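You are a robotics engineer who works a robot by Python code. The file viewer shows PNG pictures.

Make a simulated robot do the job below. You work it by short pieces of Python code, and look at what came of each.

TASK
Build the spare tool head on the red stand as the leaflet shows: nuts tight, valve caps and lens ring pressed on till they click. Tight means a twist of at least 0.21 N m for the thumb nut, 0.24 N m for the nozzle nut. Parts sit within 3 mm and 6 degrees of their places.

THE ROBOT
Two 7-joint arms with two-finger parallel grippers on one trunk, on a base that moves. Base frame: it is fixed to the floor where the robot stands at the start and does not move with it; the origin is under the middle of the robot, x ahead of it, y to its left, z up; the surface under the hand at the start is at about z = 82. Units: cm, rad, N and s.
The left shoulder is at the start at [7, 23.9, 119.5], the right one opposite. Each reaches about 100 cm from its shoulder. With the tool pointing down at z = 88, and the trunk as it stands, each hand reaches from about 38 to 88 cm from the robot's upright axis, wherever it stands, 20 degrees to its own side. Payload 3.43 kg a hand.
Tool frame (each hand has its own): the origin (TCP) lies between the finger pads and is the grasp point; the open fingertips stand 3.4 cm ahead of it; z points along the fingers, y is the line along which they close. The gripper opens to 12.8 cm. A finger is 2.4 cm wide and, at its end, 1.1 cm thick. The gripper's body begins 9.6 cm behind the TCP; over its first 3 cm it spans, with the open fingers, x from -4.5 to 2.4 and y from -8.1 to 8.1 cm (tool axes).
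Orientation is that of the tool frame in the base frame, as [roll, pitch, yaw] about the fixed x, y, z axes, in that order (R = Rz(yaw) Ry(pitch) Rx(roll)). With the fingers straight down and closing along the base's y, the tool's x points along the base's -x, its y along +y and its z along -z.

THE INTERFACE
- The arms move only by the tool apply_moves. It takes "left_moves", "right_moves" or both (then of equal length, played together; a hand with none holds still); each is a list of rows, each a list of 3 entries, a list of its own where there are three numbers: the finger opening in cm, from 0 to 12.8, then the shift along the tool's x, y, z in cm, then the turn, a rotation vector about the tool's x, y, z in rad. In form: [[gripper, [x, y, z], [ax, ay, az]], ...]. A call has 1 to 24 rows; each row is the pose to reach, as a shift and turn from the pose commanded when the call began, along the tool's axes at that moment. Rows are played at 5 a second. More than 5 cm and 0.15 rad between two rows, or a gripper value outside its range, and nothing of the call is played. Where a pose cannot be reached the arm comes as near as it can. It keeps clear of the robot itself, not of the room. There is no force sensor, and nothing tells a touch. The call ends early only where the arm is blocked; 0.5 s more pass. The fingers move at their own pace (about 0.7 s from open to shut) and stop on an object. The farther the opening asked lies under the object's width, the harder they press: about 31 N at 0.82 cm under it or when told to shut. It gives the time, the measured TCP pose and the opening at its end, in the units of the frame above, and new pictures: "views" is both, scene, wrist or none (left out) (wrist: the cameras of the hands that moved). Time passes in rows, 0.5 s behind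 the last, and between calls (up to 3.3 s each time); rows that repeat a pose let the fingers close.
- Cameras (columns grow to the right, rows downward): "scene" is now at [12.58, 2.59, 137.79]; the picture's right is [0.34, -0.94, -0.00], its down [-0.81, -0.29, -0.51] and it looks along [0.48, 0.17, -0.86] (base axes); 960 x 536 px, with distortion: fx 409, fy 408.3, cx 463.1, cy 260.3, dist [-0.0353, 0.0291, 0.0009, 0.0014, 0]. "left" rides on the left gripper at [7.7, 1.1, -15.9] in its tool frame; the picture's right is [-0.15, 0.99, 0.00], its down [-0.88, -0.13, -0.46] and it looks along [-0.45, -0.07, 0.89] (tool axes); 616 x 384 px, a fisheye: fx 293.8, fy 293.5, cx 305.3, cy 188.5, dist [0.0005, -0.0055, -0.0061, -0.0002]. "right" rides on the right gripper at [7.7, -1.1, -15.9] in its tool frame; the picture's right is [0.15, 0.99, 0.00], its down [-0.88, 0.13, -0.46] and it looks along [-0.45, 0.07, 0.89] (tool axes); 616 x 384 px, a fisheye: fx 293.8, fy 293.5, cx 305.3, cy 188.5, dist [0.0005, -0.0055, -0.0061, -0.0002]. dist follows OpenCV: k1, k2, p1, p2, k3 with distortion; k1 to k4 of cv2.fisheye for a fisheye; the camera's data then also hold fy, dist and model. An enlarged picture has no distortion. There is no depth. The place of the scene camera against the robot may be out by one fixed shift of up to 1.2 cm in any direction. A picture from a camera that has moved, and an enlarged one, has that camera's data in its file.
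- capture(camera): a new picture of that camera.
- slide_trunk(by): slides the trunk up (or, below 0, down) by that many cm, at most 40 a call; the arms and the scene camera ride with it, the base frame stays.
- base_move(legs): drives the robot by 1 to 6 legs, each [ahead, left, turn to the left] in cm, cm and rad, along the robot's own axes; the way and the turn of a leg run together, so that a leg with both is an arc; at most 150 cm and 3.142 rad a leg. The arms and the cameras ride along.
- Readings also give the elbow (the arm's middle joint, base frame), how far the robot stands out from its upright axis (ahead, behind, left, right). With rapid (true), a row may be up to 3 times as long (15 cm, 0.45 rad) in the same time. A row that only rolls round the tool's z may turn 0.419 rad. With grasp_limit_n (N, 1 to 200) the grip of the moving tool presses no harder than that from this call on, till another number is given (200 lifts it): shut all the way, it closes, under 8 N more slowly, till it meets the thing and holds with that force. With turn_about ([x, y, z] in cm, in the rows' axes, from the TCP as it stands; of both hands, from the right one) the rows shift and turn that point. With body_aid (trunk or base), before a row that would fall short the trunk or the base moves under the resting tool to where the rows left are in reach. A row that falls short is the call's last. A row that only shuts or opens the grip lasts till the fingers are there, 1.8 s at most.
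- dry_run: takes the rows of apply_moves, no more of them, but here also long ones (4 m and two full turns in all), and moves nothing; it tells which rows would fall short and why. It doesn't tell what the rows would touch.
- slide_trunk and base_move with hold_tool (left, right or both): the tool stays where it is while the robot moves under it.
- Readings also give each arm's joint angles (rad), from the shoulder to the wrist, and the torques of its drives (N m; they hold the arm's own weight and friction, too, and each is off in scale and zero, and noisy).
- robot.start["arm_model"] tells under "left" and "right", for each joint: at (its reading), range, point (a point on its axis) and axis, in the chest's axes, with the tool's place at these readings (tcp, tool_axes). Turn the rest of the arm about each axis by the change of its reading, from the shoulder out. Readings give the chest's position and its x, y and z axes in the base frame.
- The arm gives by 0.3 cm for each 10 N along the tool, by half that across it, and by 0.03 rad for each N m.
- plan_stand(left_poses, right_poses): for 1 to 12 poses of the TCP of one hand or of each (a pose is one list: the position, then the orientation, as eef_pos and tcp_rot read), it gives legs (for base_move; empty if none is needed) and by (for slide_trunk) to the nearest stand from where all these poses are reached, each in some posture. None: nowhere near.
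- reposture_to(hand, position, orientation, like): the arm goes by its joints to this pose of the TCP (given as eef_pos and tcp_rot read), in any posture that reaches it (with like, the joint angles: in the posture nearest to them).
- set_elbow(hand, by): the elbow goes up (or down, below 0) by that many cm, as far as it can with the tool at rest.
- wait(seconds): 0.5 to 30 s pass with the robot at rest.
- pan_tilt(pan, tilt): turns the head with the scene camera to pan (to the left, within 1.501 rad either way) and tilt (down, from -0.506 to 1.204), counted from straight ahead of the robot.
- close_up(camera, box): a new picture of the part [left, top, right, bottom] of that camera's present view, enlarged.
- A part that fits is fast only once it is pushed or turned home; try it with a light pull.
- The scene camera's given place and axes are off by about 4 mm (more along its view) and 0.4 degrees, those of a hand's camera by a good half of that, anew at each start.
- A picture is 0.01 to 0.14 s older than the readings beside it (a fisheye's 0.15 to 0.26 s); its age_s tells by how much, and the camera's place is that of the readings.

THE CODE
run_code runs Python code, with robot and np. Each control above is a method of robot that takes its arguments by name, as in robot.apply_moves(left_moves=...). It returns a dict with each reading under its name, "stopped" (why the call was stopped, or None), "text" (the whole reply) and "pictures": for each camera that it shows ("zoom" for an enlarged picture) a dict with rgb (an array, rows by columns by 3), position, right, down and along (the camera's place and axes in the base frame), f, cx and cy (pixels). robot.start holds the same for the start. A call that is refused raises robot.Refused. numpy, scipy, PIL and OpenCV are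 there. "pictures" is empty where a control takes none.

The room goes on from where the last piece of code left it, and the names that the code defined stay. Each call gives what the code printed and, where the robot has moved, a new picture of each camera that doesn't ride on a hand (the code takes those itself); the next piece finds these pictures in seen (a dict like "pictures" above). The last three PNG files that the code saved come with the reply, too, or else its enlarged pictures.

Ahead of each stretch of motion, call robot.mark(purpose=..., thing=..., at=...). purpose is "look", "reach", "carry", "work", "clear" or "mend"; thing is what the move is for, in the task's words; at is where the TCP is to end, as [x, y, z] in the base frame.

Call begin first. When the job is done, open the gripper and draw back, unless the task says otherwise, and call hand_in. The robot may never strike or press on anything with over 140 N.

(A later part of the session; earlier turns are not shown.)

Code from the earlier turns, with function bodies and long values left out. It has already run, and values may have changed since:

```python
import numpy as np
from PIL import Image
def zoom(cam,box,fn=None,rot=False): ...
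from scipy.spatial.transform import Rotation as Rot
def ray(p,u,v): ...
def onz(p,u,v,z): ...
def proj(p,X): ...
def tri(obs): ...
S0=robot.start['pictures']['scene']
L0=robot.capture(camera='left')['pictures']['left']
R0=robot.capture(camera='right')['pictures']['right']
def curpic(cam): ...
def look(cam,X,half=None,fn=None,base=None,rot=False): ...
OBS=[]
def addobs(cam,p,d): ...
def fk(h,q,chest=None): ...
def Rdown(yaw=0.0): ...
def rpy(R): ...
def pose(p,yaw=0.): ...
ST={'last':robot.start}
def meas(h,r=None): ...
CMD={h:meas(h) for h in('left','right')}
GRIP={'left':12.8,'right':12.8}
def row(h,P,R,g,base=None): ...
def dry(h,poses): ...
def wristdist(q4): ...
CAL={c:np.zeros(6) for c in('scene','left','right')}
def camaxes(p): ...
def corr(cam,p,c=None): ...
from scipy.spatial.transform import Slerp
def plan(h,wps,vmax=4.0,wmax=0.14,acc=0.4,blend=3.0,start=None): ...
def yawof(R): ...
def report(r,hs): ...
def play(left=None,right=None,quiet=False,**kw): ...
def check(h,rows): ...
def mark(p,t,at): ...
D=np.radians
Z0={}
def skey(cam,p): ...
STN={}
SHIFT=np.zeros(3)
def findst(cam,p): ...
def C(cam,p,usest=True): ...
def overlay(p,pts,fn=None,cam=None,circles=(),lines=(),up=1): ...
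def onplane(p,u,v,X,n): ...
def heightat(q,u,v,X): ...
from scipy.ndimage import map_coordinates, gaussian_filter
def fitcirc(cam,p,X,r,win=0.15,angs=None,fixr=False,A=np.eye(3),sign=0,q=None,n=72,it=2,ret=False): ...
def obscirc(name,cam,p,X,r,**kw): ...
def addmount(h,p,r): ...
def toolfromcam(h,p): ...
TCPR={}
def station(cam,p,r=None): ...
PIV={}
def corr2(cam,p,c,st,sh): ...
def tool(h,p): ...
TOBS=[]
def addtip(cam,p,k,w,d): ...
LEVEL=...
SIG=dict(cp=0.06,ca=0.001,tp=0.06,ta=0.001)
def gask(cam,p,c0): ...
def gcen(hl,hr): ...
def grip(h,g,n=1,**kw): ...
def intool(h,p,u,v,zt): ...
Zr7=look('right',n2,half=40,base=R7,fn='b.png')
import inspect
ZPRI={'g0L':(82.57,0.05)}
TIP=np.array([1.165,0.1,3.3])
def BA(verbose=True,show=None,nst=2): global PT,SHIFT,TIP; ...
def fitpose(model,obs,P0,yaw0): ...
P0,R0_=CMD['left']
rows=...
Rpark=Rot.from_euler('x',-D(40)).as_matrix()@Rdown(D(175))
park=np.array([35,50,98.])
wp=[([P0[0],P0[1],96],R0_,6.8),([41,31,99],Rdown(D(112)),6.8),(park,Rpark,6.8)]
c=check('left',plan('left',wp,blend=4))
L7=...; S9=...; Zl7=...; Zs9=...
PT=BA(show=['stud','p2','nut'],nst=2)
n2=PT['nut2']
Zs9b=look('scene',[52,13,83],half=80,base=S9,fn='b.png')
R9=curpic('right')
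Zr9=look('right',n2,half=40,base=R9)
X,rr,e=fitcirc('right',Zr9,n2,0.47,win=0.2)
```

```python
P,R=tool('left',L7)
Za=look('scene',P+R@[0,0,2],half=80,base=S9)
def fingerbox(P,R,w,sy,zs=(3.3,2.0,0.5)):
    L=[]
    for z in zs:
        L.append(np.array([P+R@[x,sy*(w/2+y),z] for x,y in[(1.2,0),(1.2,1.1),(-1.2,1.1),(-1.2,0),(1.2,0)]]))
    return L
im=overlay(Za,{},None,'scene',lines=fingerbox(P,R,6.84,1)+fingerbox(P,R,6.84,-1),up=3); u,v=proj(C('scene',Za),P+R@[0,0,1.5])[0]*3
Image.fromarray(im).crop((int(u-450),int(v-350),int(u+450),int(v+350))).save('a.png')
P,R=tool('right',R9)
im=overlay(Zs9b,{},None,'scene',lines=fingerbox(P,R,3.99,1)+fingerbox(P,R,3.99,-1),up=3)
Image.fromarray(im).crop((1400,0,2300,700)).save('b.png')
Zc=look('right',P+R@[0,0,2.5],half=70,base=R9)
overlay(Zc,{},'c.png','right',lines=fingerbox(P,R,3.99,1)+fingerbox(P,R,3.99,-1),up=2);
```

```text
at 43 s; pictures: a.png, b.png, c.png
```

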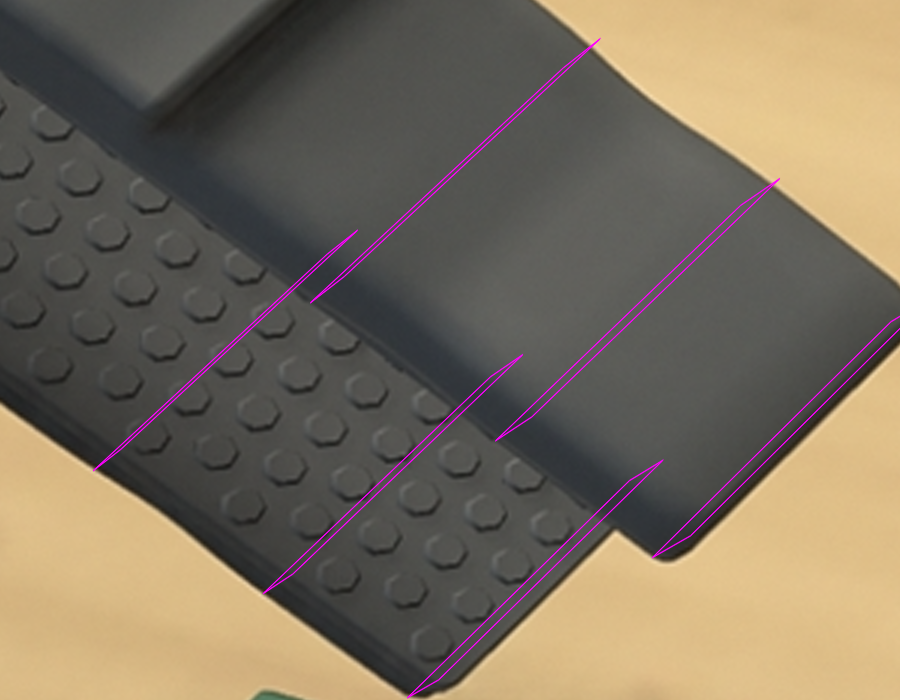

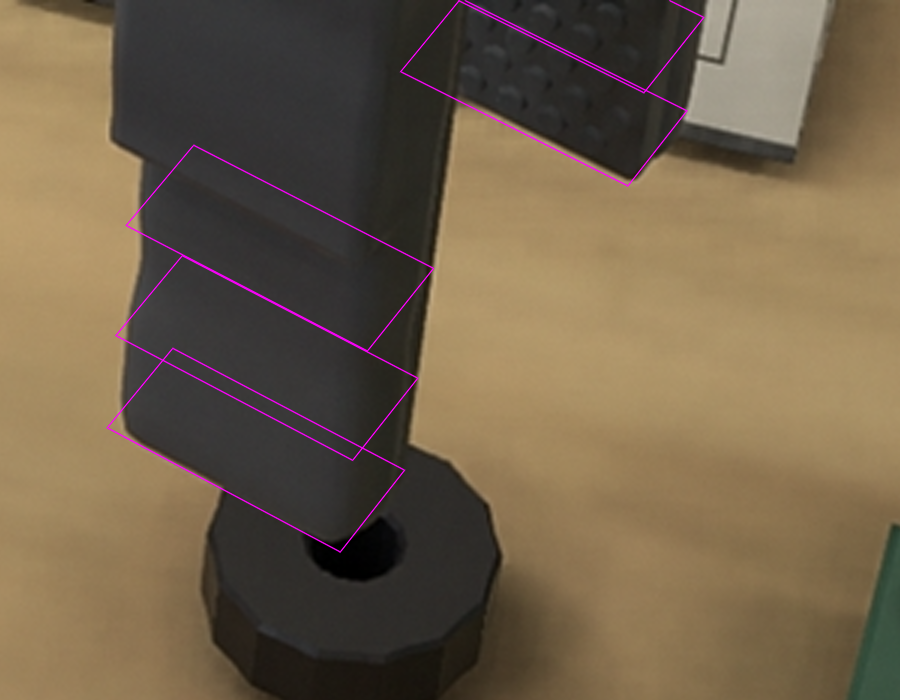

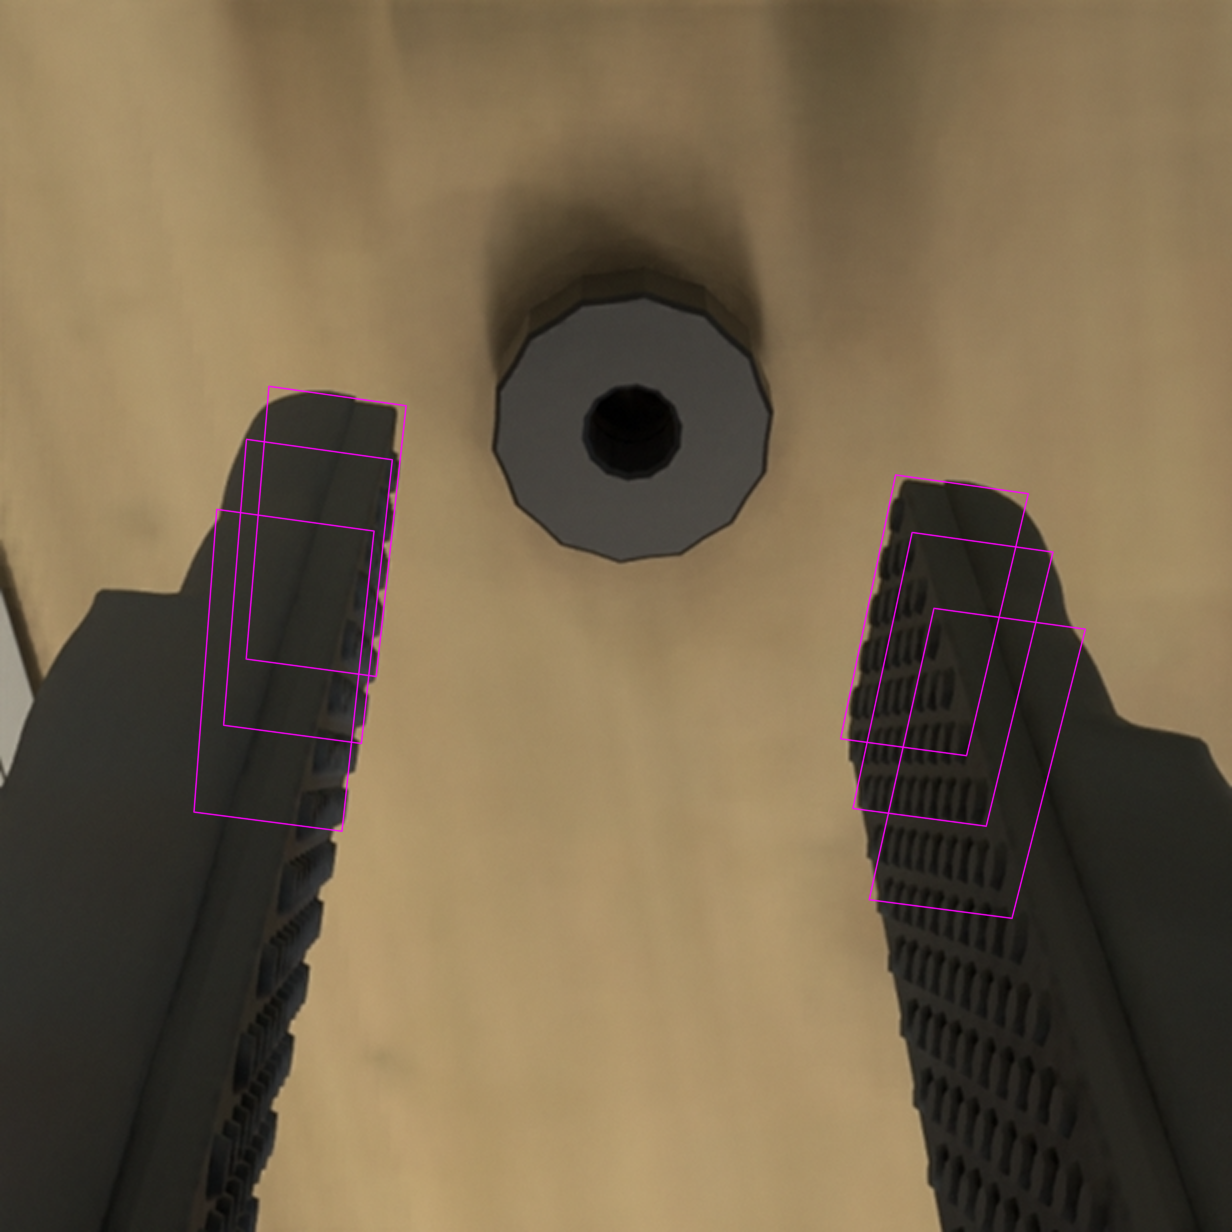

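```python
def polyphase(cam,p,X,r,N,angs=None,win=0.15):
    """phase (deg) of a vertex of an N-gon outline"""
    q=C(cam,p); im=gaussian_filter(p['rgb'].astype(float),(0.7,0.7,0))
    t=np.radians(np.arange(0,360,1.5)) if angs is None else np.concatenate([np.radians(np.arange(a,b,1.5)) for a,b in angs])
    s=np.linspace(-win,win,61); U=np.stack([np.cos(t),np.sin(t),0*t],1)
    uv=proj(q,(X+(r+s)[None,:,None]*U[:,None,:]).reshape(-1,3))
    v=np.stack([map_coordinates(im[...,c],[uv[:,1],uv[:,0]],order=1,mode='nearest') for c in range(3)],1).reshape(len(t),61,3)
    rr=r+s[np.linalg.norm(np.gradient(v,axis=1),axis=2).argmax(1)]
    A=np.stack([1+0*t,np.cos(t),np.sin(t),np.cos(N*t),np.sin(N*t)],1); c=np.linalg.lstsq(A,rr,rcond=None)[0]
    return np.degrees(np.arctan2(c[4],c[3])/N),np.hypot(c[3],c[4]),c[0]
q=C('right',Zr7); 
for u,v in[(447,281),(316,413),(202,314),(337,177)]:
    w=onz(q,u,v,n2[2]-0.03)-n2; print(np.degrees(np.arctan2(w[1],w[0]))%(360/14),np.linalg.norm(w[:2]))
ph=polyphase('right',Zr9,X,1.37,14,angs=[(-10,190)]); print(ph)
def flatyaw(ph,N,near):
    # yaw whose closing axis (90+yaw) is normal to a flat
    s=360/N; y=ph+s/2-90; return y+s*round((near-y)/s)
yw=flatyaw(ph[0],14,68); print(yw)
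Rn=Rdown(D(yw))
mark('reach','thumb nut',[n2[0],n2[1],85.85])
tg=np.array([54.79,10.0,87.7])
r=play(right=plan('right',[(tg,Rn,3.9)],vmax=2))
Ra=curpic('right'); kr=station('right',Ra,r); Pt,Rt=tool('right',Ra)
Za=look('right',n2,half=40,base=Ra)
X,rr,e=fitcirc('right',Za,[n2[0],n2[1],Pt[2]-(87.75-83.47)],0.48,win=0.2); print(Pt,X-Pt,rr,e)
overlay(Za,[X],'a.png','right',circles=[(X,rr),(X,1.4)]);
```

```text
0.8397992571750663 1.3795856234199746
2.8945334752158303 1.3833204871960092
2.000666914463025 1.3654223956946165
25.70138773065819 1.3519835783715368
(np.float64(1.6379959489648401), np.float64(0.018641856136810412), np.float64(1.3751454560500727))
78.78085309182197
right t 44.7 pos [54.84  9.89 87.83] yaw 78.7 err [ 0.05 -0.11  0.13] aerr(mrad) [-3.644 -2.938 -1.387] w 3.99 
   q [1.487, 0.068, -1.669, 1.592, -1.665, 1.468, -2.981] tau [21.72, -2.21, 3.33, 0.13, -0.14, 0.1, -0.23] elbow [49.78, -23.64, 115.24] chest [0.39, 0.26, 119.27]
[54.816  9.86  87.835] [-0.108 -0.207 -4.28 ] 0.4828615538154145 0.006214358374737619
at 45 s; pictures: scene, a.png
```

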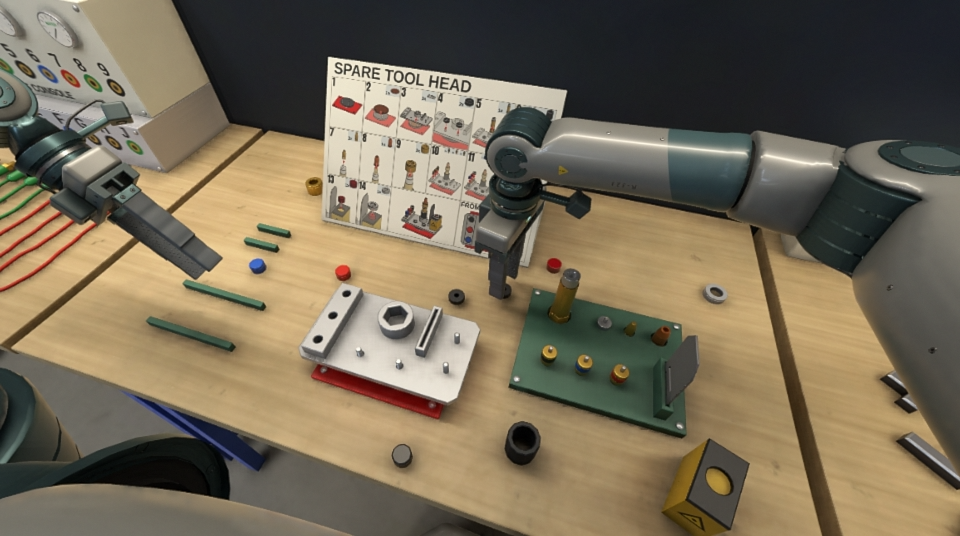

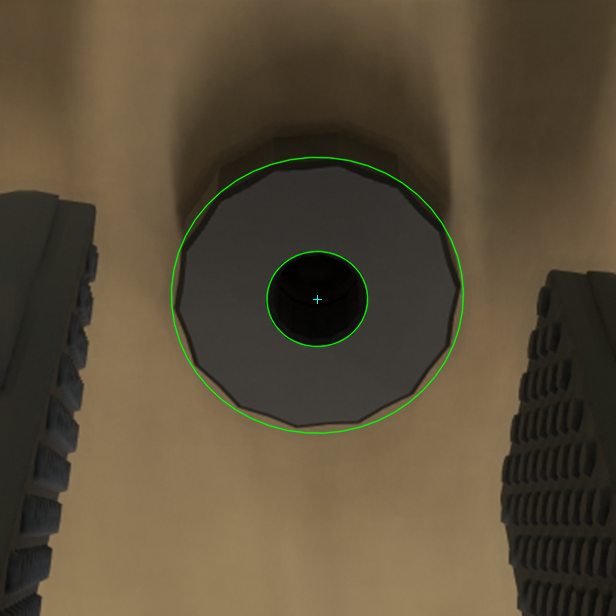

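```python
tg=np.array([54.69,9.82,85.76])
r=play(right=plan('right',[(tg,Rn,3.9)],vmax=1.2))
if abs(meas('right')[0][2]-85.85)<0.3:
    r=grip('right',1.5,grasp_limit_n=22)
    Ra=curpic('right'); kr=station('right',Ra,r); Pt,Rt=tool('right',Ra)
    Za=look('right',n2,half=40,base=Ra)
    X,rr,e=fitcirc('right',Za,Pt+Rt@[0,0,2.4],0.48,win=0.25); print(Pt,Rt.T@(X-Pt),rr,e)
    overlay(Za,[X],'a.png','right',circles=[(X,rr),(X,1.4)]);
```

```text
right t 45.9 pos [54.64  9.92 85.84] yaw 78.7 err [-0.05  0.1   0.08] aerr(mrad) [-3.644 -2.938 -1.387] w 3.99 
   q [1.461, 0.068, -1.688, 1.583, -1.689, 1.447, -2.983] tau [21.55, -1.6, 3.54, 0.6, -0.2, 0.14, -0.11] elbow [49.63, -23.46, 114.13] chest [0.4, 0.26, 119.27]
right t 47.3 pos [54.76  9.77 85.77] yaw 78.6 err [ 0.07 -0.05  0.01] aerr(mrad) [ 0.312  1.562 -2.393] w 2.7 
   q [1.459, 0.072, -1.686, 1.585, -1.686, 1.445, -2.988] tau [21.55, -1.44, 3.6, 0.33, 0.06, 0.2, -0.21] elbow [49.64, -23.88, 114.08] chest [0.39, 0.25, 119.27]
[54.541  9.768 85.905] [-0.045  0.007  2.4  ] 0.49090947102059274 0.002879185166132105
at 47 s; pictures: scene, a.png
```

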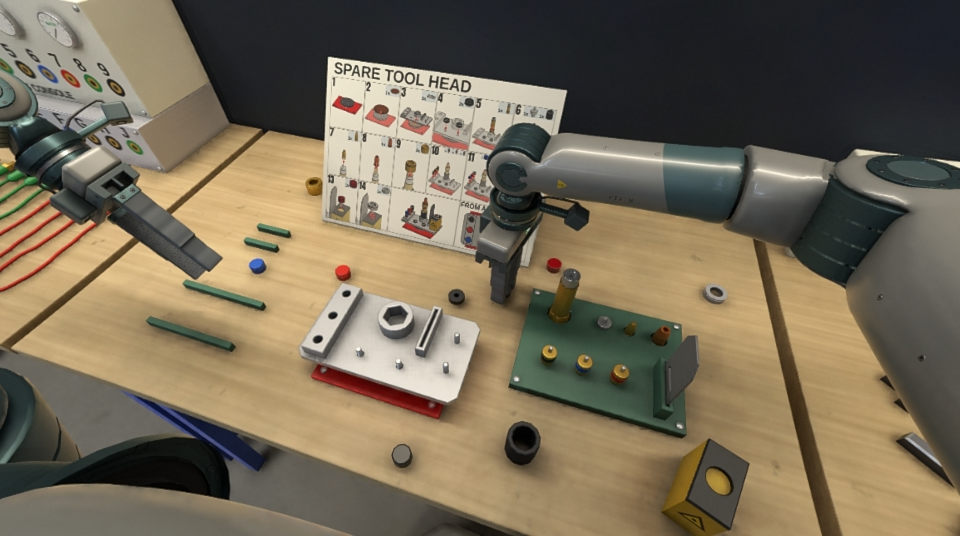

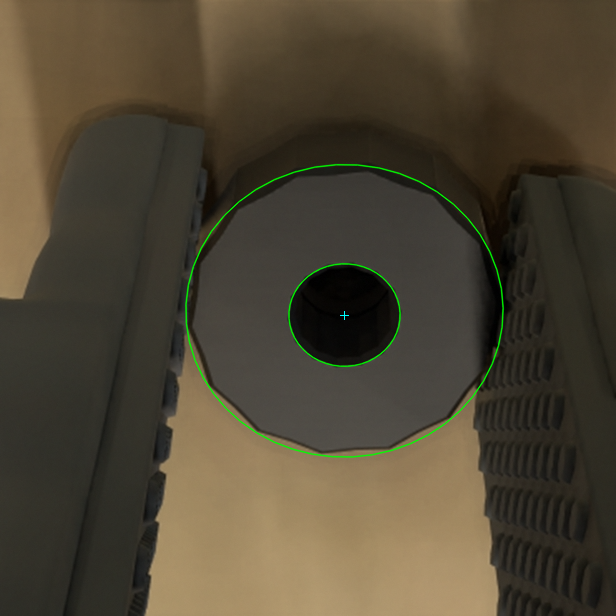

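```python
NUT=np.array([-0.045,0.007,2.38])
sR=PT['studR']; Rs=Rdown(D(97)); P0,R0_=CMD['right']
tg=np.array([sR[0],sR[1],0])-Rs@NUT*[1,1,0]+[0.08,0.13,87.88+0.6+3.85-0.05]
rows=plan('right',[([P0[0]-0.5,P0[1]+0.3,94.5],Rdown(D(76)),1.5),([tg[0]+1,tg[1]-0.5,95],Rdown(D(95)),1.5),(tg,Rs,1.5)],blend=4)
c=check('right',rows); print(tg,len(rows),c)
if 'every' in c:
    mark('carry','thumb nut',[tg[0],tg[1],91])
    r=play(right=rows)
    Ra=curpic('right'); kr=station('right',Ra,r); La=curpic('left'); kl=station('left',La,r); Sa=curpic('scene')
    Zra=look('right',sR,half=105,base=Ra,fn='a.png')
    Zla=look('left',sR+[1,0,0.5],half=30,base=La,fn='b.png')
    Zsa=look('scene',sR+[0,0,0],half=80,base=Sa,fn='c.png')
```

```text
[34.56  19.268 92.28 ] 10 every row is in reach
right t 49.8 pos [34.48 19.18 92.42] yaw 97.2 err [-0.08  -0.088  0.14 ] aerr(mrad) [-2.781 -1.95   2.626] w 2.7 
   q [1.545, -0.209, -1.635, 1.883, -1.616, 1.525, -2.742] tau [17.57, -1.12, 3.11, -0.04, -0.11, 0.11, -0.21] elbow [48.2, -11.99, 117.79] chest [0.31, 0.36, 119.23]
at 50 s; pictures: scene, a.png, b.png, c.png
```

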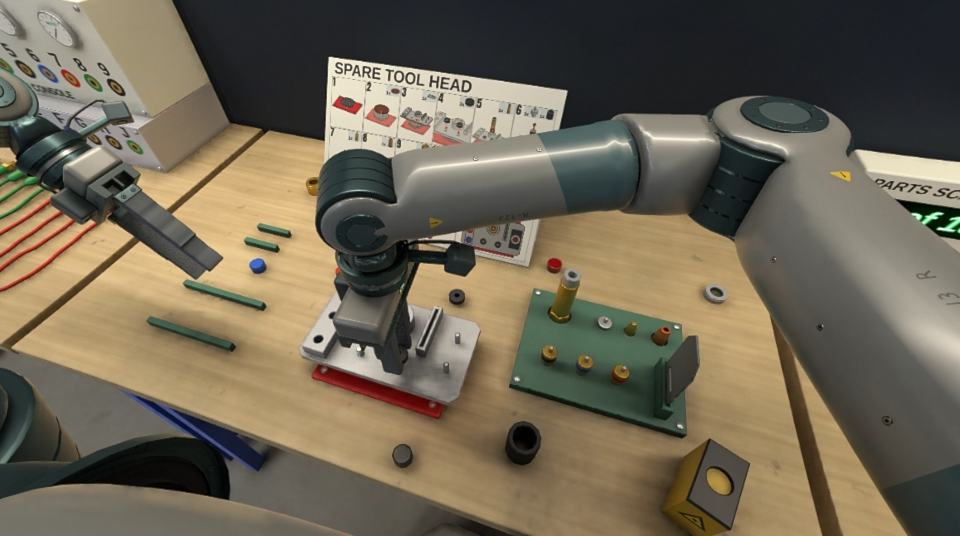

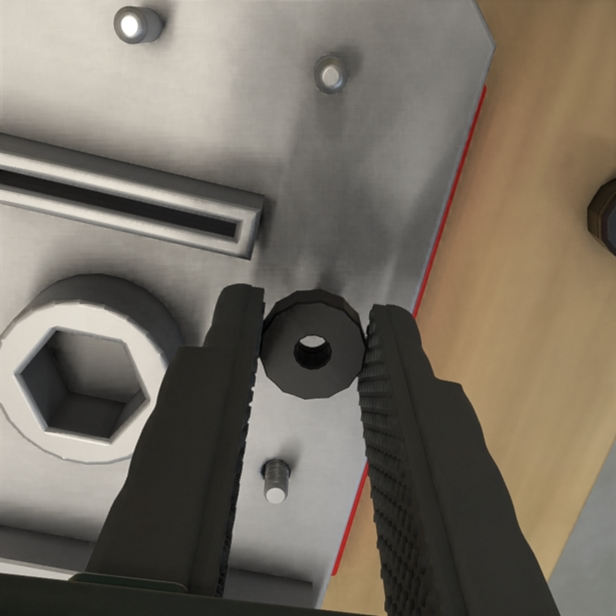

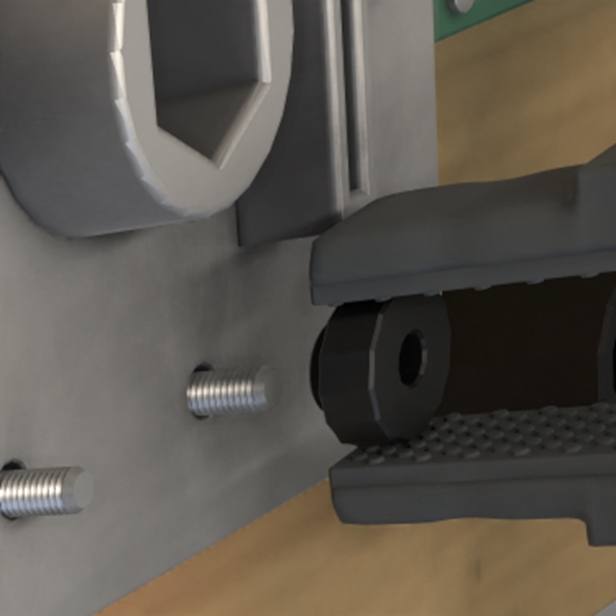

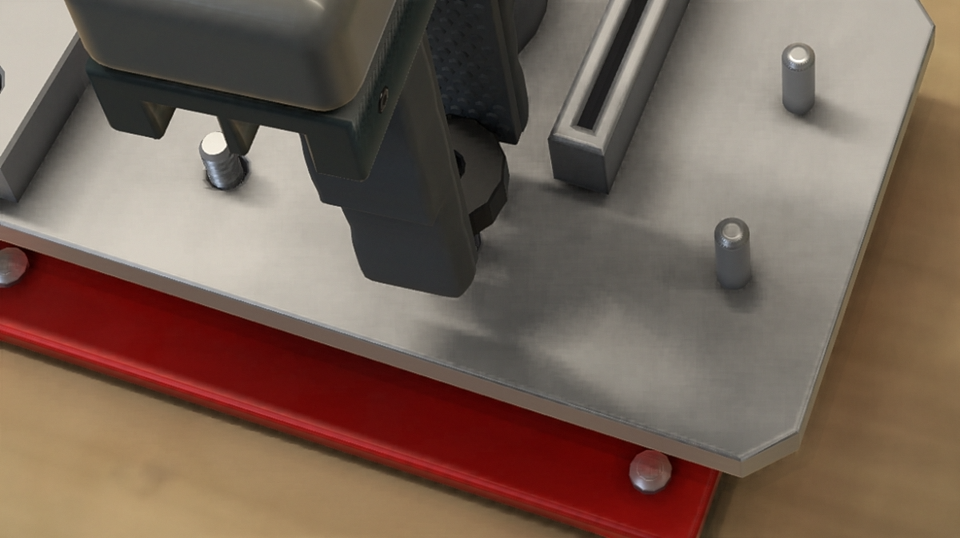

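```python
addobs('right',Zra,dict(studL=(275,494),p2pF=(130,23),p2pN=(330,75),n2h=(313,351)))
addobs('left',Zla,dict(studR=(266,388),studL=(82,490),n2h=(413,358)))
addobs('scene',Zsa,dict(studL=(214,146),p2pF=(799,54),p2pN=(732,230),sNR=(650,470)))
PT=BA(show=['stud','n2h'],nst=3)
Pt,Rt=tool('right',Ra); print('nut in tool',Rt.T@(PT['n2h']-Pt)); d=PT['studR']-PT['n2h']; print(d)
```

```text
cal left [0.167 0.144 0.243] [ 0.9 -2.5 -1.7] right [-0.057  0.015  0.259] [-4.9 -3.3  0.3] tip [1.167 0.098 3.285] rms 0.027
   right [34.609 19.158 92.493] vs cam [ 0.163 -0.082  0.069] [ 0.31  -0.776 -0.805] vs tcp [ 0.129 -0.022  0.073]
   left [34.878 49.81  97.995] vs cam [-0.006  0.069 -0.062] [ 0.081 -0.459  0.037] vs tcp [-0.062  0.     0.015]
   scene [ 13.582   3.397 138.966] vs cam [ 0.012  0.027 -0.024] [ 0.241  0.117 -0.282]
n2h [34.66  18.991 90.514] [0.01, 0.01]
studL [34.219 25.184 87.899] [0.03, 0.02, 0.05, 0.05, 0.04]
studR [34.445 19.19  87.887] [0.02, 0.02, 0.02, 0.01, 0.03]
nut in tool [ 0.166 -0.028  1.98 ]
[-0.215  0.198 -2.627]
at 50 s; pictures: none, as the robot has not moved
```

```python
r=robot.capture(camera='left'); print(r['text'],r.get('time'))
Zlb=look('left',sR+[1,0,0.5],half=30,base=La,fn='b.png')
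Zrb=look('right',sR,half=105,base=Ra,fn='a.png')
print(Zlb['position'],Zla['position'],Zrb['position'],Zra['position'],Zlb['age_s'],Zla['age_s'],np.abs(Zlb['rgb'].astype(int)-Zla['rgb']).mean())
```

```text
taken None
[ 42.42  58.63 111.38] [ 42.42  58.63 111.38] [ 36.49  11.79 108.35] [ 36.49  11.79 108.35] 0.232 0.232 5.225617726429415
at 50 s; pictures: b.png, a.png
```

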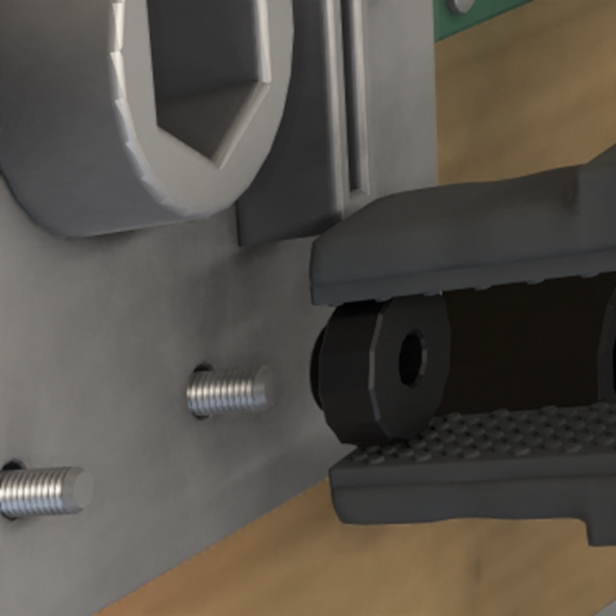

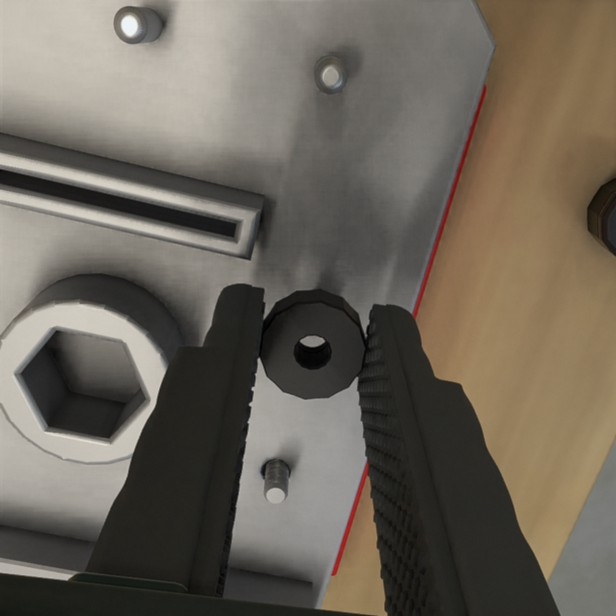

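```python
OBS[:]=[o for o in OBS if not(o[2].startswith('p1') or o[2].startswith('g1') or o[2]=='n2h')]
TOBS[:]=[o for o in TOBS if o[0]!='scene']
STALE=set(k for k in STN if not(np.allclose(k[1:4],L0['position'],atol=.03) or np.allclose(k[1:4],R0['position'],atol=.03) or np.allclose(k[1:4],S0['position'],atol=.03)))
src=inspect.getsource(BA) if False else None
def BA(verbose=True,show=None,nst=2):
    global SHIFT,PT,TIP
    for o in OBS+TOBS: station(o[0],o[1])
    keys=list(STN)
    names=[];X0=[]
    for n in sorted(set(o[2] for o in OBS)):
        os_=[o for o in OBS if o[2]==n]; ps=np.array([o[1]['position'] for o in os_])
        if np.ptp(ps,axis=0).max()>5:
            names.append(n); X0.append(PT[n] if n in PT else tri([(C(o[0],o[1]),o[3],o[4]) for o in os_])[0])
    ob=[o for o in OBS if o[2] in names]; n1=len(ob); al=ob+TOBS
    ki=np.array([keys.index(findst(o[0],o[1])) for o in al])
    cams=['scene','left','right']; ci=np.array([cams.index(o[0]) for o in al]); ni=np.array([names.index(o[2]) for o in ob])
    CM=np.array([camaxes(o[1]) for o in al]); PO=np.array([o[1]['position'] for o in al],float)
    DC=np.array([camaxes(o[1]).T@ray(o[1],o[-2],o[-1])[1] for o in al])
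    PV=np.array([PIV[k][0] for k in keys]); RV=np.array([PIV[k][1] for k in keys])
    tk=np.array([keys.index(o[2]) for o in TOBS],int); tsx=np.array([o[3] for o in TOBS]); tsy=np.array([o[4] for o in TOBS]); tw=np.array([o[5] for o in TOBS])
    sig=np.array([[.25,.25,.4,.005,.005,.005],[.15,.15,.2,.003,.003,.003],[.15,.15,.2,.003,.003,.003]])
    nk=len(keys); rk=np.array([i for i,k in enumerate(keys) if k in TCPR],int)
    rd=np.array([np.concatenate([TCPR[keys[i]][0]-PV[i],Rot.from_matrix(TCPR[keys[i]][1]@RV[i].T).as_rotvec()]) for i in rk])
    lev=[[names.index(n) for n in g if n in names] for g in LEVEL]; lev=[g for g in lev if len(g)>1]
    zi=[names.index(n) for n in ZPRI]; zv=np.array([ZPRI[n] for n in ZPRI])
    f=np.array([(4. if k[0]!='scene' else 1.5) if k in STALE else 1. for k in keys])[:,None]
    s1=np.array([SIG['cp']]*3+[SIG['ca']]*3)*f; s2=(np.array([SIG['tp']]*3+[SIG['ta']]*3)*f)[rk]
    def un(x): return x[:18].reshape(3,6),x[18:21],x[21:24],x[24:24+6*nk].reshape(nk,6),x[24+6*nk:].reshape(-1,3)
    mv=lambda A,b:np.einsum('nij,nj->ni',A,b)
    def res(x):
        cal,sh,tp,st,X=un(x); Rs=Rot.from_rotvec(st[:,3:]).as_matrix(); Rc=Rot.from_rotvec(cal[:,3:]).as_matrix()
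        o=PV[ki]+mv(Rs[ki],PO+mv(CM,cal[ci,:3])-PV[ki])+st[ki,:3]+(ci==0)[:,None]*sh
        d=mv(Rs[ki],mv(CM,mv(Rc[ci],DC)))
        XT=PV[tk]+st[tk,:3]+mv(Rs[tk],mv(RV[tk],np.stack([tsx*tp[0],tsy*(tw/2+tp[1]),tp[2]+0*tw],1)))
        w=np.concatenate([X[ni],XT])-o; e=w-d*(w*d).sum(1)[:,None]
        e=e/0.02; e=e/np.sqrt(np.sqrt(1+(e**2).sum(1)/6.))[:,None]
        return np.concatenate([e.ravel(),(cal/sig).ravel(),sh/0.6,[(tp[2]-3.35)/0.08],(X[zi,2]-zv[:,0])/zv[:,1],(st/s1).ravel(),((st[rk]-rd)/s2).ravel()]+[(X[g,2]-X[g,2].mean())/0.02 for g in lev])
    x=np.concatenate([np.concatenate([CAL[c] for c in cams]),SHIFT,TIP,np.array([STN[k] for k in keys]).ravel(),np.array(X0).ravel()])
    for it in range(8):
        r0=res(x); J=np.stack([(res(x+1e-5*np.eye(1,len(x),j)[0])-r0)/1e-5 for j in range(len(x))],1)
        dx=np.linalg.solve(J.T@J+1e-6*np.eye(len(x)),-J.T@r0); x=x+dx
        if np.abs(dx).max()<4e-3: break
    cal,sh,TIP,st,X=un(x); SHIFT=sh.copy()
    for i,c in enumerate(cams): CAL[c]=cal[i].copy()
    for i,k in enumerate(keys): STN[k]=st[i].copy()
    PT=dict(zip(names,X))
    rr=np.linalg.norm(res(x)[:3*len(al)].reshape(-1,3),axis=1)*0.02
    if verbose:
        print('cal',*[f"{c} {CAL[c][:3]} {np.round(CAL[c][3:]*1000,1)}" for c in cams[1:]],'tip',TIP,'rms %.3f'%np.sqrt((rr**2).mean()))
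        for i,k in list(enumerate(keys))[-nst:]: print('  ',k[0],PV[i]+st[i,:3],'vs cam',st[i,:3],st[i,3:]*1000,*(('vs tcp',st[i,:3]-rd[list(rk).index(i)][:3]) if k in TCPR else ()))
        for n in names:
            r_=[float(round(r,2)) for r,o in zip(rr,ob) if o[2]==n]
            if show is None or any(n.startswith(s_) for s_ in show) or r_[-1]>0.065: print(n,PT[n],r_[-5:])
    return PT
LEVEL+= [['p2vF','p2vM','p2vN'],['p2pF','p2pN']]
r=robot.wait(seconds=0.5); ST['last']=r; report(r,['right'])
Rb=curpic('right'); Lb=curpic('left'); Sb=curpic('scene')
print(Rb['position'],Ra['position'],Lb['position'],La['position'],Sb['position'],Sa['position'])
Zrb=look('right',sR,half=105,base=Ra,fn='a.png')
Zlb=look('left',sR+[1,0,0.5],half=30,base=La,fn='b.png')
Zsb=look('scene',sR+[0,0,0],half=80,base=Sa,fn='c.png')
```

```text
right t 50.3 pos [34.48 19.18 92.41] yaw 97.2 err [-0.08  -0.088  0.13 ] aerr(mrad) [-3.919 -0.897  2.624] w 2.7 
   q [1.545, -0.209, -1.635, 1.883, -1.618, 1.525, -2.742] tau [18.2, -0.98, 3.39, -0.14, -0.02, 0.23, -0.12] elbow [48.2, -11.99, 117.79] chest [0.3, 0.35, 119.22]
[ 36.49  11.78 108.34] [ 36.49  11.79 108.35] [ 42.39  58.65 111.37] [ 42.42  58.63 111.38] [ 13.56   3.36 138.99] [ 13.57   3.37 138.99]
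at 50 s; pictures: scene, a.png, b.png, c.png
```

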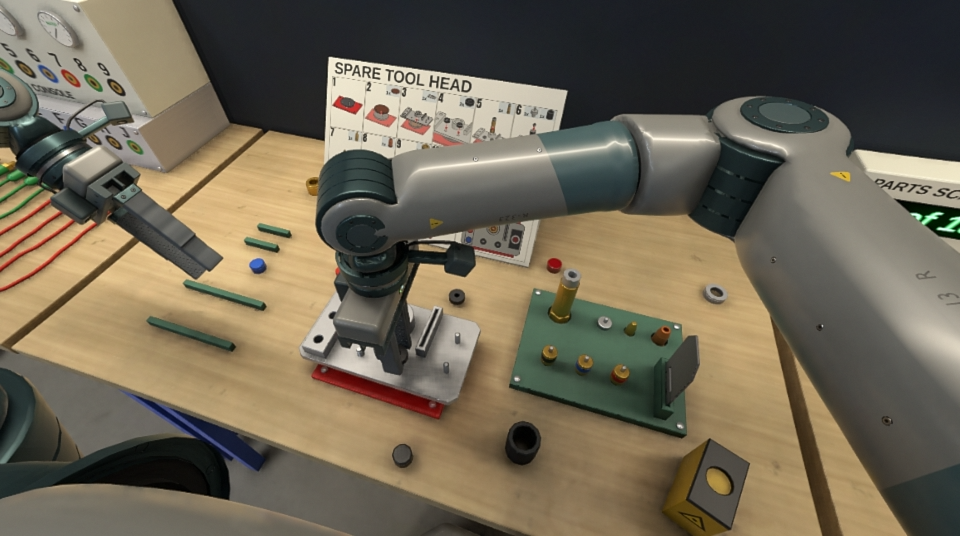

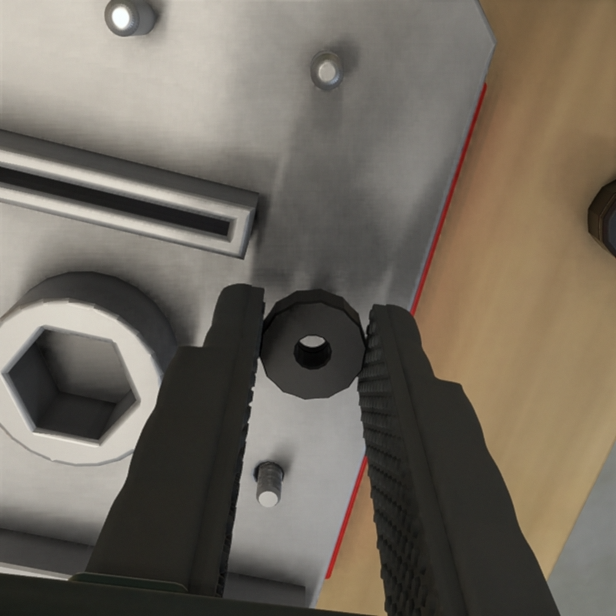

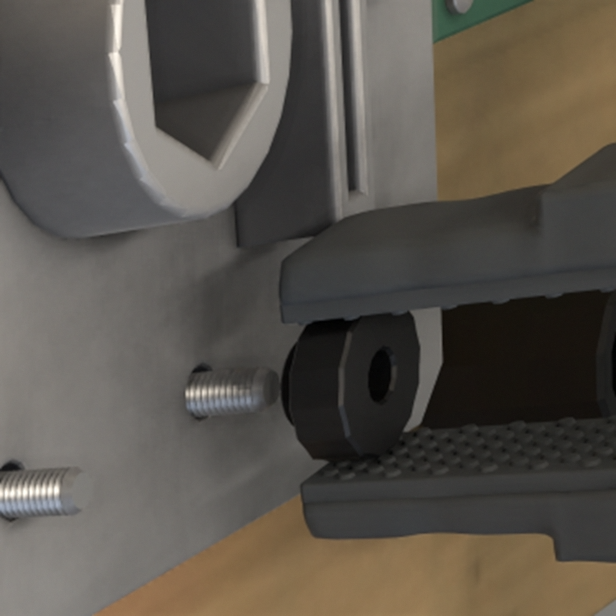

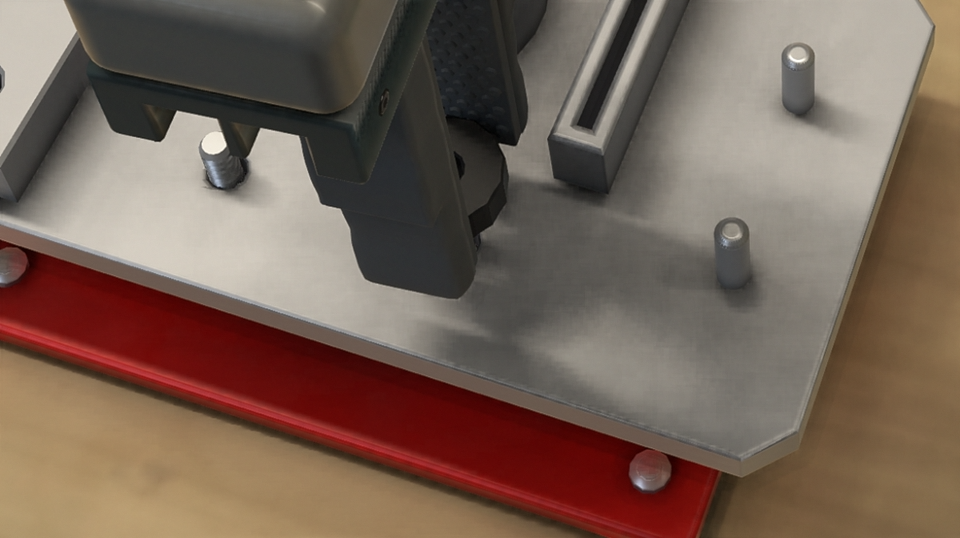

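```python
def dropst(cam,p):
    k=findst(cam,p)
    if k is None: return
    OBS[:]=[o for o in OBS if not(o[0]==cam and findst(cam,o[1])==k)]
    TOBS[:]=[o for o in TOBS if not(o[0]==cam and findst(cam,o[1])==k) and o[2]!=k]
    STN.pop(k); TCPR.pop(k,None); STALE.discard(k)
dropst('right',Ra); dropst('left',La); dropst('scene',Sa)
kr=station('right',Rb,r); kl=station('left',Lb,r)
addobs('right',Zrb,dict(studL=(268,498),p2pF=(121,17),p2pN=(326,71),n2h=(313,351)))
addobs('left',Zlb,dict(studR=(264,389),studL=(80,491),n2h=(383,374)))
addobs('scene',Zsb,dict(studL=(214,146),p2pF=(799,54),p2pN=(732,230),sNR=(650,470)))
addtip('left',Zlb,kr,2.7,{(-1,1):(301,486),(-1,-1):(282,321)})
addtip('right',Zrb,kr,2.7,{(1,-1):(264,289),(1,1):(373,304)})
PT=BA(show=['stud','n2h','nut'],nst=3)
Pt,Rt=tool('right',Rb); print('nut in tool',Rt.T@(PT['n2h']-Pt)); d=PT['studR']-PT['n2h']; print(d)
```

```text
cal left [0.137 0.147 0.192] [ 0.6 -1.2 -0.4] right [-0.074  0.04   0.264] [-3.9 -2.4  0.8] tip [1.161 0.102 3.28 ] rms 0.024
   right [34.467 19.205 92.4  ] vs cam [ 0.022 -0.03  -0.017] [-0.612 -0.073 -0.373] vs tcp [-0.013  0.025 -0.01 ]
   left [34.877 49.797 98.005] vs cam [ 0.021  0.041 -0.044] [ 0.012 -0.476  0.148] vs tcp [-0.043 -0.023  0.035]
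   scene [ 13.564   3.375 138.983] vs cam [ 0.004  0.015 -0.007] [ 0.406  0.188 -0.616]
n2h [34.5   19.061 90.381] [0.01, 0.11]
nut1 [50.68  16.773 83.538] [0.01, 0.02, 0.03, 0.01, 0.03]
nut2 [54.669  9.749 83.536] [0.03, 0.02, 0.01, 0.01, 0.01]
studL [34.227 25.221 88.014] [0.02, 0.02, 0.02, 0.03, 0.03]
studR [34.448 19.228 87.994] [0.02, 0.03, 0.02, 0.0, 0.04]
nut in tool [ 0.14  -0.014  2.019]
[-0.052  0.167 -2.387]
at 50 s; pictures: none, as the robot has not moved
```

```python
def ringsT(P,R,c,prof,col=(0,255,0)):
    return [(P+R@(np.array(c)+[0,0,z]),r,col,R) for z,r in prof]
prof=[(0,0.49),(0.03,1.38),(1.1,1.38),(1.5,0.9)]
cs=ringsT(Pt,Rt,[-0.045,0.007,2.38],prof)+[(PT['studR'],0.3,(255,255,0)),(PT['studL'],0.3,(255,255,0))]
tips=[Pt+Rt@[sx*TIP[0],sy*(1.35+TIP[1]),TIP[2]] for sx in(1,-1) for sy in(1,-1)]
im=overlay(Zlb,tips,None,'left',circles=cs,up=2); Image.fromarray(im).crop((300,450,1100,1150)).save('a.png')
Zrc=look('right',Pt+Rt@[0,0,2.8],half=40,base=Rb); overlay(Zrc,tips,'b.png','right',circles=cs)
im=overlay(Zsb,tips,None,'scene',circles=cs,up=3); Image.fromarray(im).crop((1000,200,1800,950)).save('c.png')
```

```text
at 50 s; pictures: a.png, b.png, c.png
```

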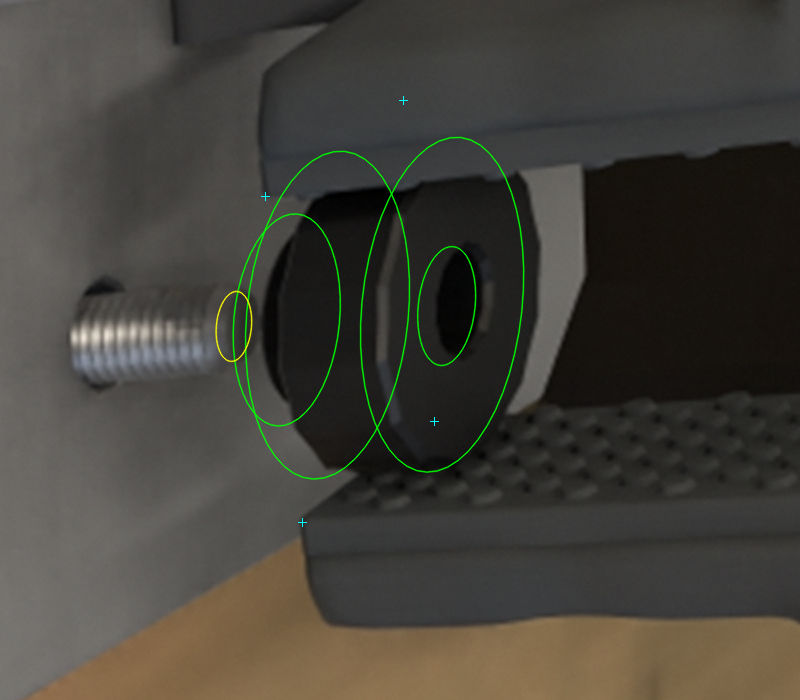

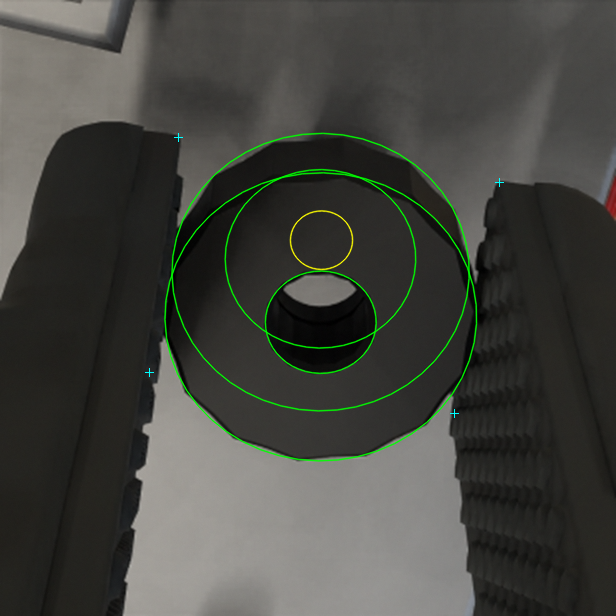

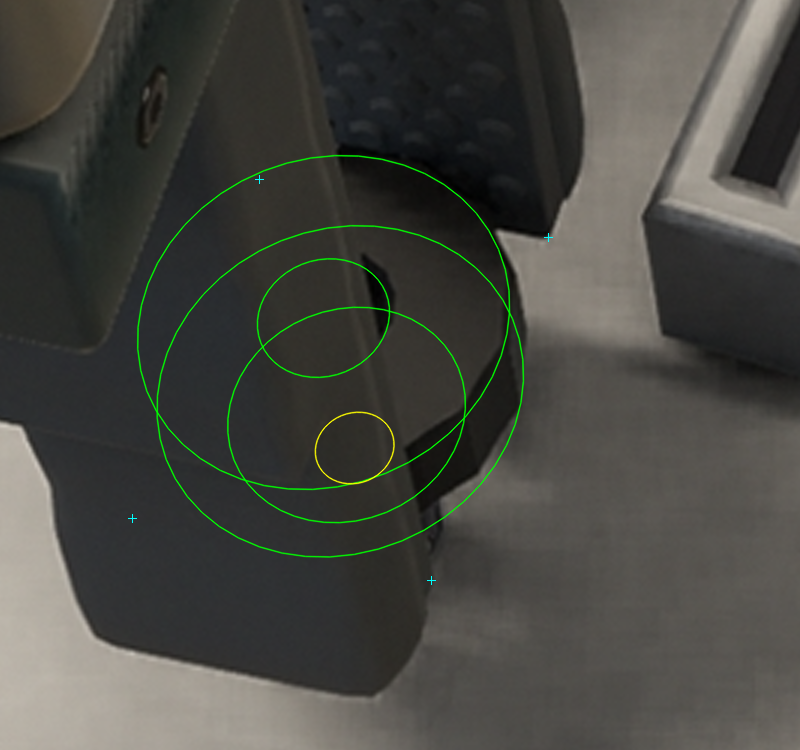

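```python
OBS[:]=[o for o in OBS if o[2]!='n2h']
def plan(h,wps,vmax=4.0,wmax=0.14,acc=0.4,blend=3.0,start=None,soft=True):
    P0,R0_=start or CMD[h]
    Ps=[np.array(P0,float)]+[np.array(w[0],float) for w in wps]
    Rs=[R0_]+[w[1] for w in wps]; Gs=[GRIP[h]]+[w[2] for w in wps]
    n=len(wps); sl=Slerp(np.arange(n+1),Rot.from_matrix(np.array(Rs)))
    ts=np.linspace(0,n,n*200+1)
    PP=np.stack([np.interp(ts,np.arange(n+1),[p[k] for p in Ps]) for k in range(3)],1)
    for i in range(1,n):
        la=np.linalg.norm(Ps[i]-Ps[i-1]); lb=np.linalg.norm(Ps[i+1]-Ps[i])
        if min(la,lb)<1e-3: continue
        b=min(blend,la/2,lb/2); fa=b/la; fb=b/lb
        A=Ps[i]+(Ps[i-1]-Ps[i])*fa; B=Ps[i]+(Ps[i+1]-Ps[i])*fb
        m=(ts>i-fa)&(ts<i+fb); u=np.where(ts[m]<i,(ts[m]-(i-fa))/fa/2,0.5+(ts[m]-i)/fb/2)[:,None]
        PP[m]=(1-u)**2*A+2*u*(1-u)*Ps[i]+u*u*B
    RR=sl(ts); GG=np.interp(ts,np.arange(n+1),Gs)
    dc=np.maximum(np.linalg.norm(np.diff(PP,axis=0),axis=1)/vmax,(RR[:-1].inv()*RR[1:]).magnitude()/wmax)+1e-9
    s=np.concatenate([[0],np.cumsum(dc)]); L=s[-1]
    tail=[0.55,0.22,0.05,0.004] if soft and vmax>1.3 else ([0.5,0.15,0.01] if soft else [])
    N=0 if tail else 1
    while True:
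        k=np.arange(1,N+1); v=np.minimum(1,k*acc) if tail else np.minimum(1,np.minimum(k*acc,(N+1-k)*acc))
        v=np.concatenate([v,tail])
        if v.sum()>=L-1e-6: break
        N+=1
    sk=np.cumsum(v)/v.sum()*L
    out=[]
    for x in sk:
        t=min(np.interp(x,s,ts),n)
        out.append((np.array([np.interp(t,ts,PP[:,k]) for k in range(3)]),sl([t]).as_matrix()[0],float(np.interp(t,ts,GG))))
    out[-1]=(Ps[-1],Rs[-1],Gs[-1])
    return out
P0,R0_=CMD['right']; P1=P0+[-0.02,0.035,0]
r=play(right=plan('right',[(P1+[0,0,-0.3],R0_,1.5),(P1+[0,0,-1.25],R0_,1.5)],vmax=0.35,blend=0.1))
def sideview(X,fn,half=30,cs=()):
    Z=look('left',X,half=half); im=overlay(Z,{},None,'left',circles=cs); Image.fromarray(im).rotate(90).save(fn); return Z
Z=sideview(sR+[1,0,0.5],'a.png')
```

```text
right t 51.7 pos [34.42 19.3  91.14] yaw 97.0 err [-0.12  -0.003  0.11 ] aerr(mrad) [-3.775 -2.069  0.626] w 2.7 
   q [1.527, -0.213, -1.656, 1.876, -1.637, 1.513, -2.744] tau [17.79, -1.79, 3.49, -0.56, -0.28, 0.17, -0.23] elbow [48.21, -11.81, 117.1] chest [0.28, 0.34, 119.23]
at 52 s; pictures: scene, a.png
```

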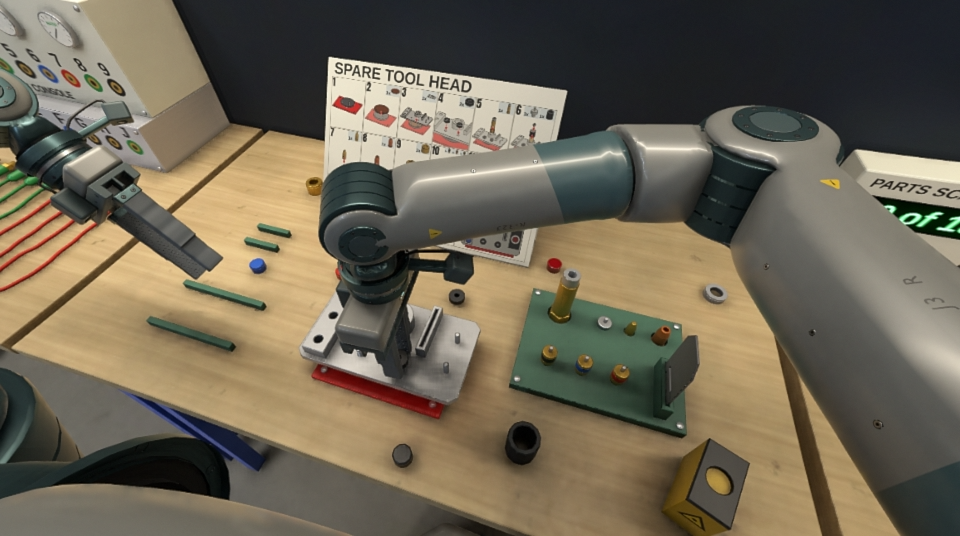

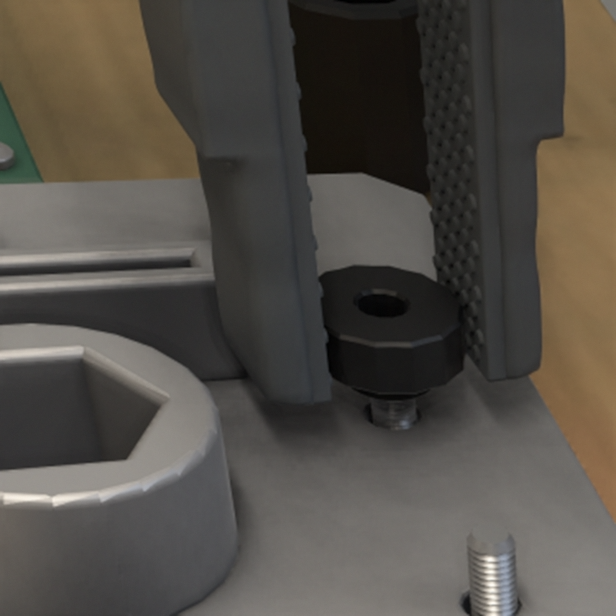

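```python
P0,R0_=CMD['right']
r=play(right=plan('right',[(P0+[0,0,-0.65],R0_,1.5)],vmax=0.3))
Z=sideview(sR+[1,0,0.5],'a.png')
```

```text
right t 53.0 pos [34.52 19.25 90.78] yaw 97.0 err [-0.02  -0.053  0.4  ] aerr(mrad) [-3.653 -3.062  0.628] w 2.71 
   q [1.524, -0.213, -1.662, 1.874, -1.642, 1.511, -2.744] tau [15.43, -2.45, 0.91, -0.71, -0.55, -0.25, -0.21] elbow [48.11, -11.66, 116.84] chest [0.21, 0.41, 119.18]
at 53 s; pictures: scene, a.png
```

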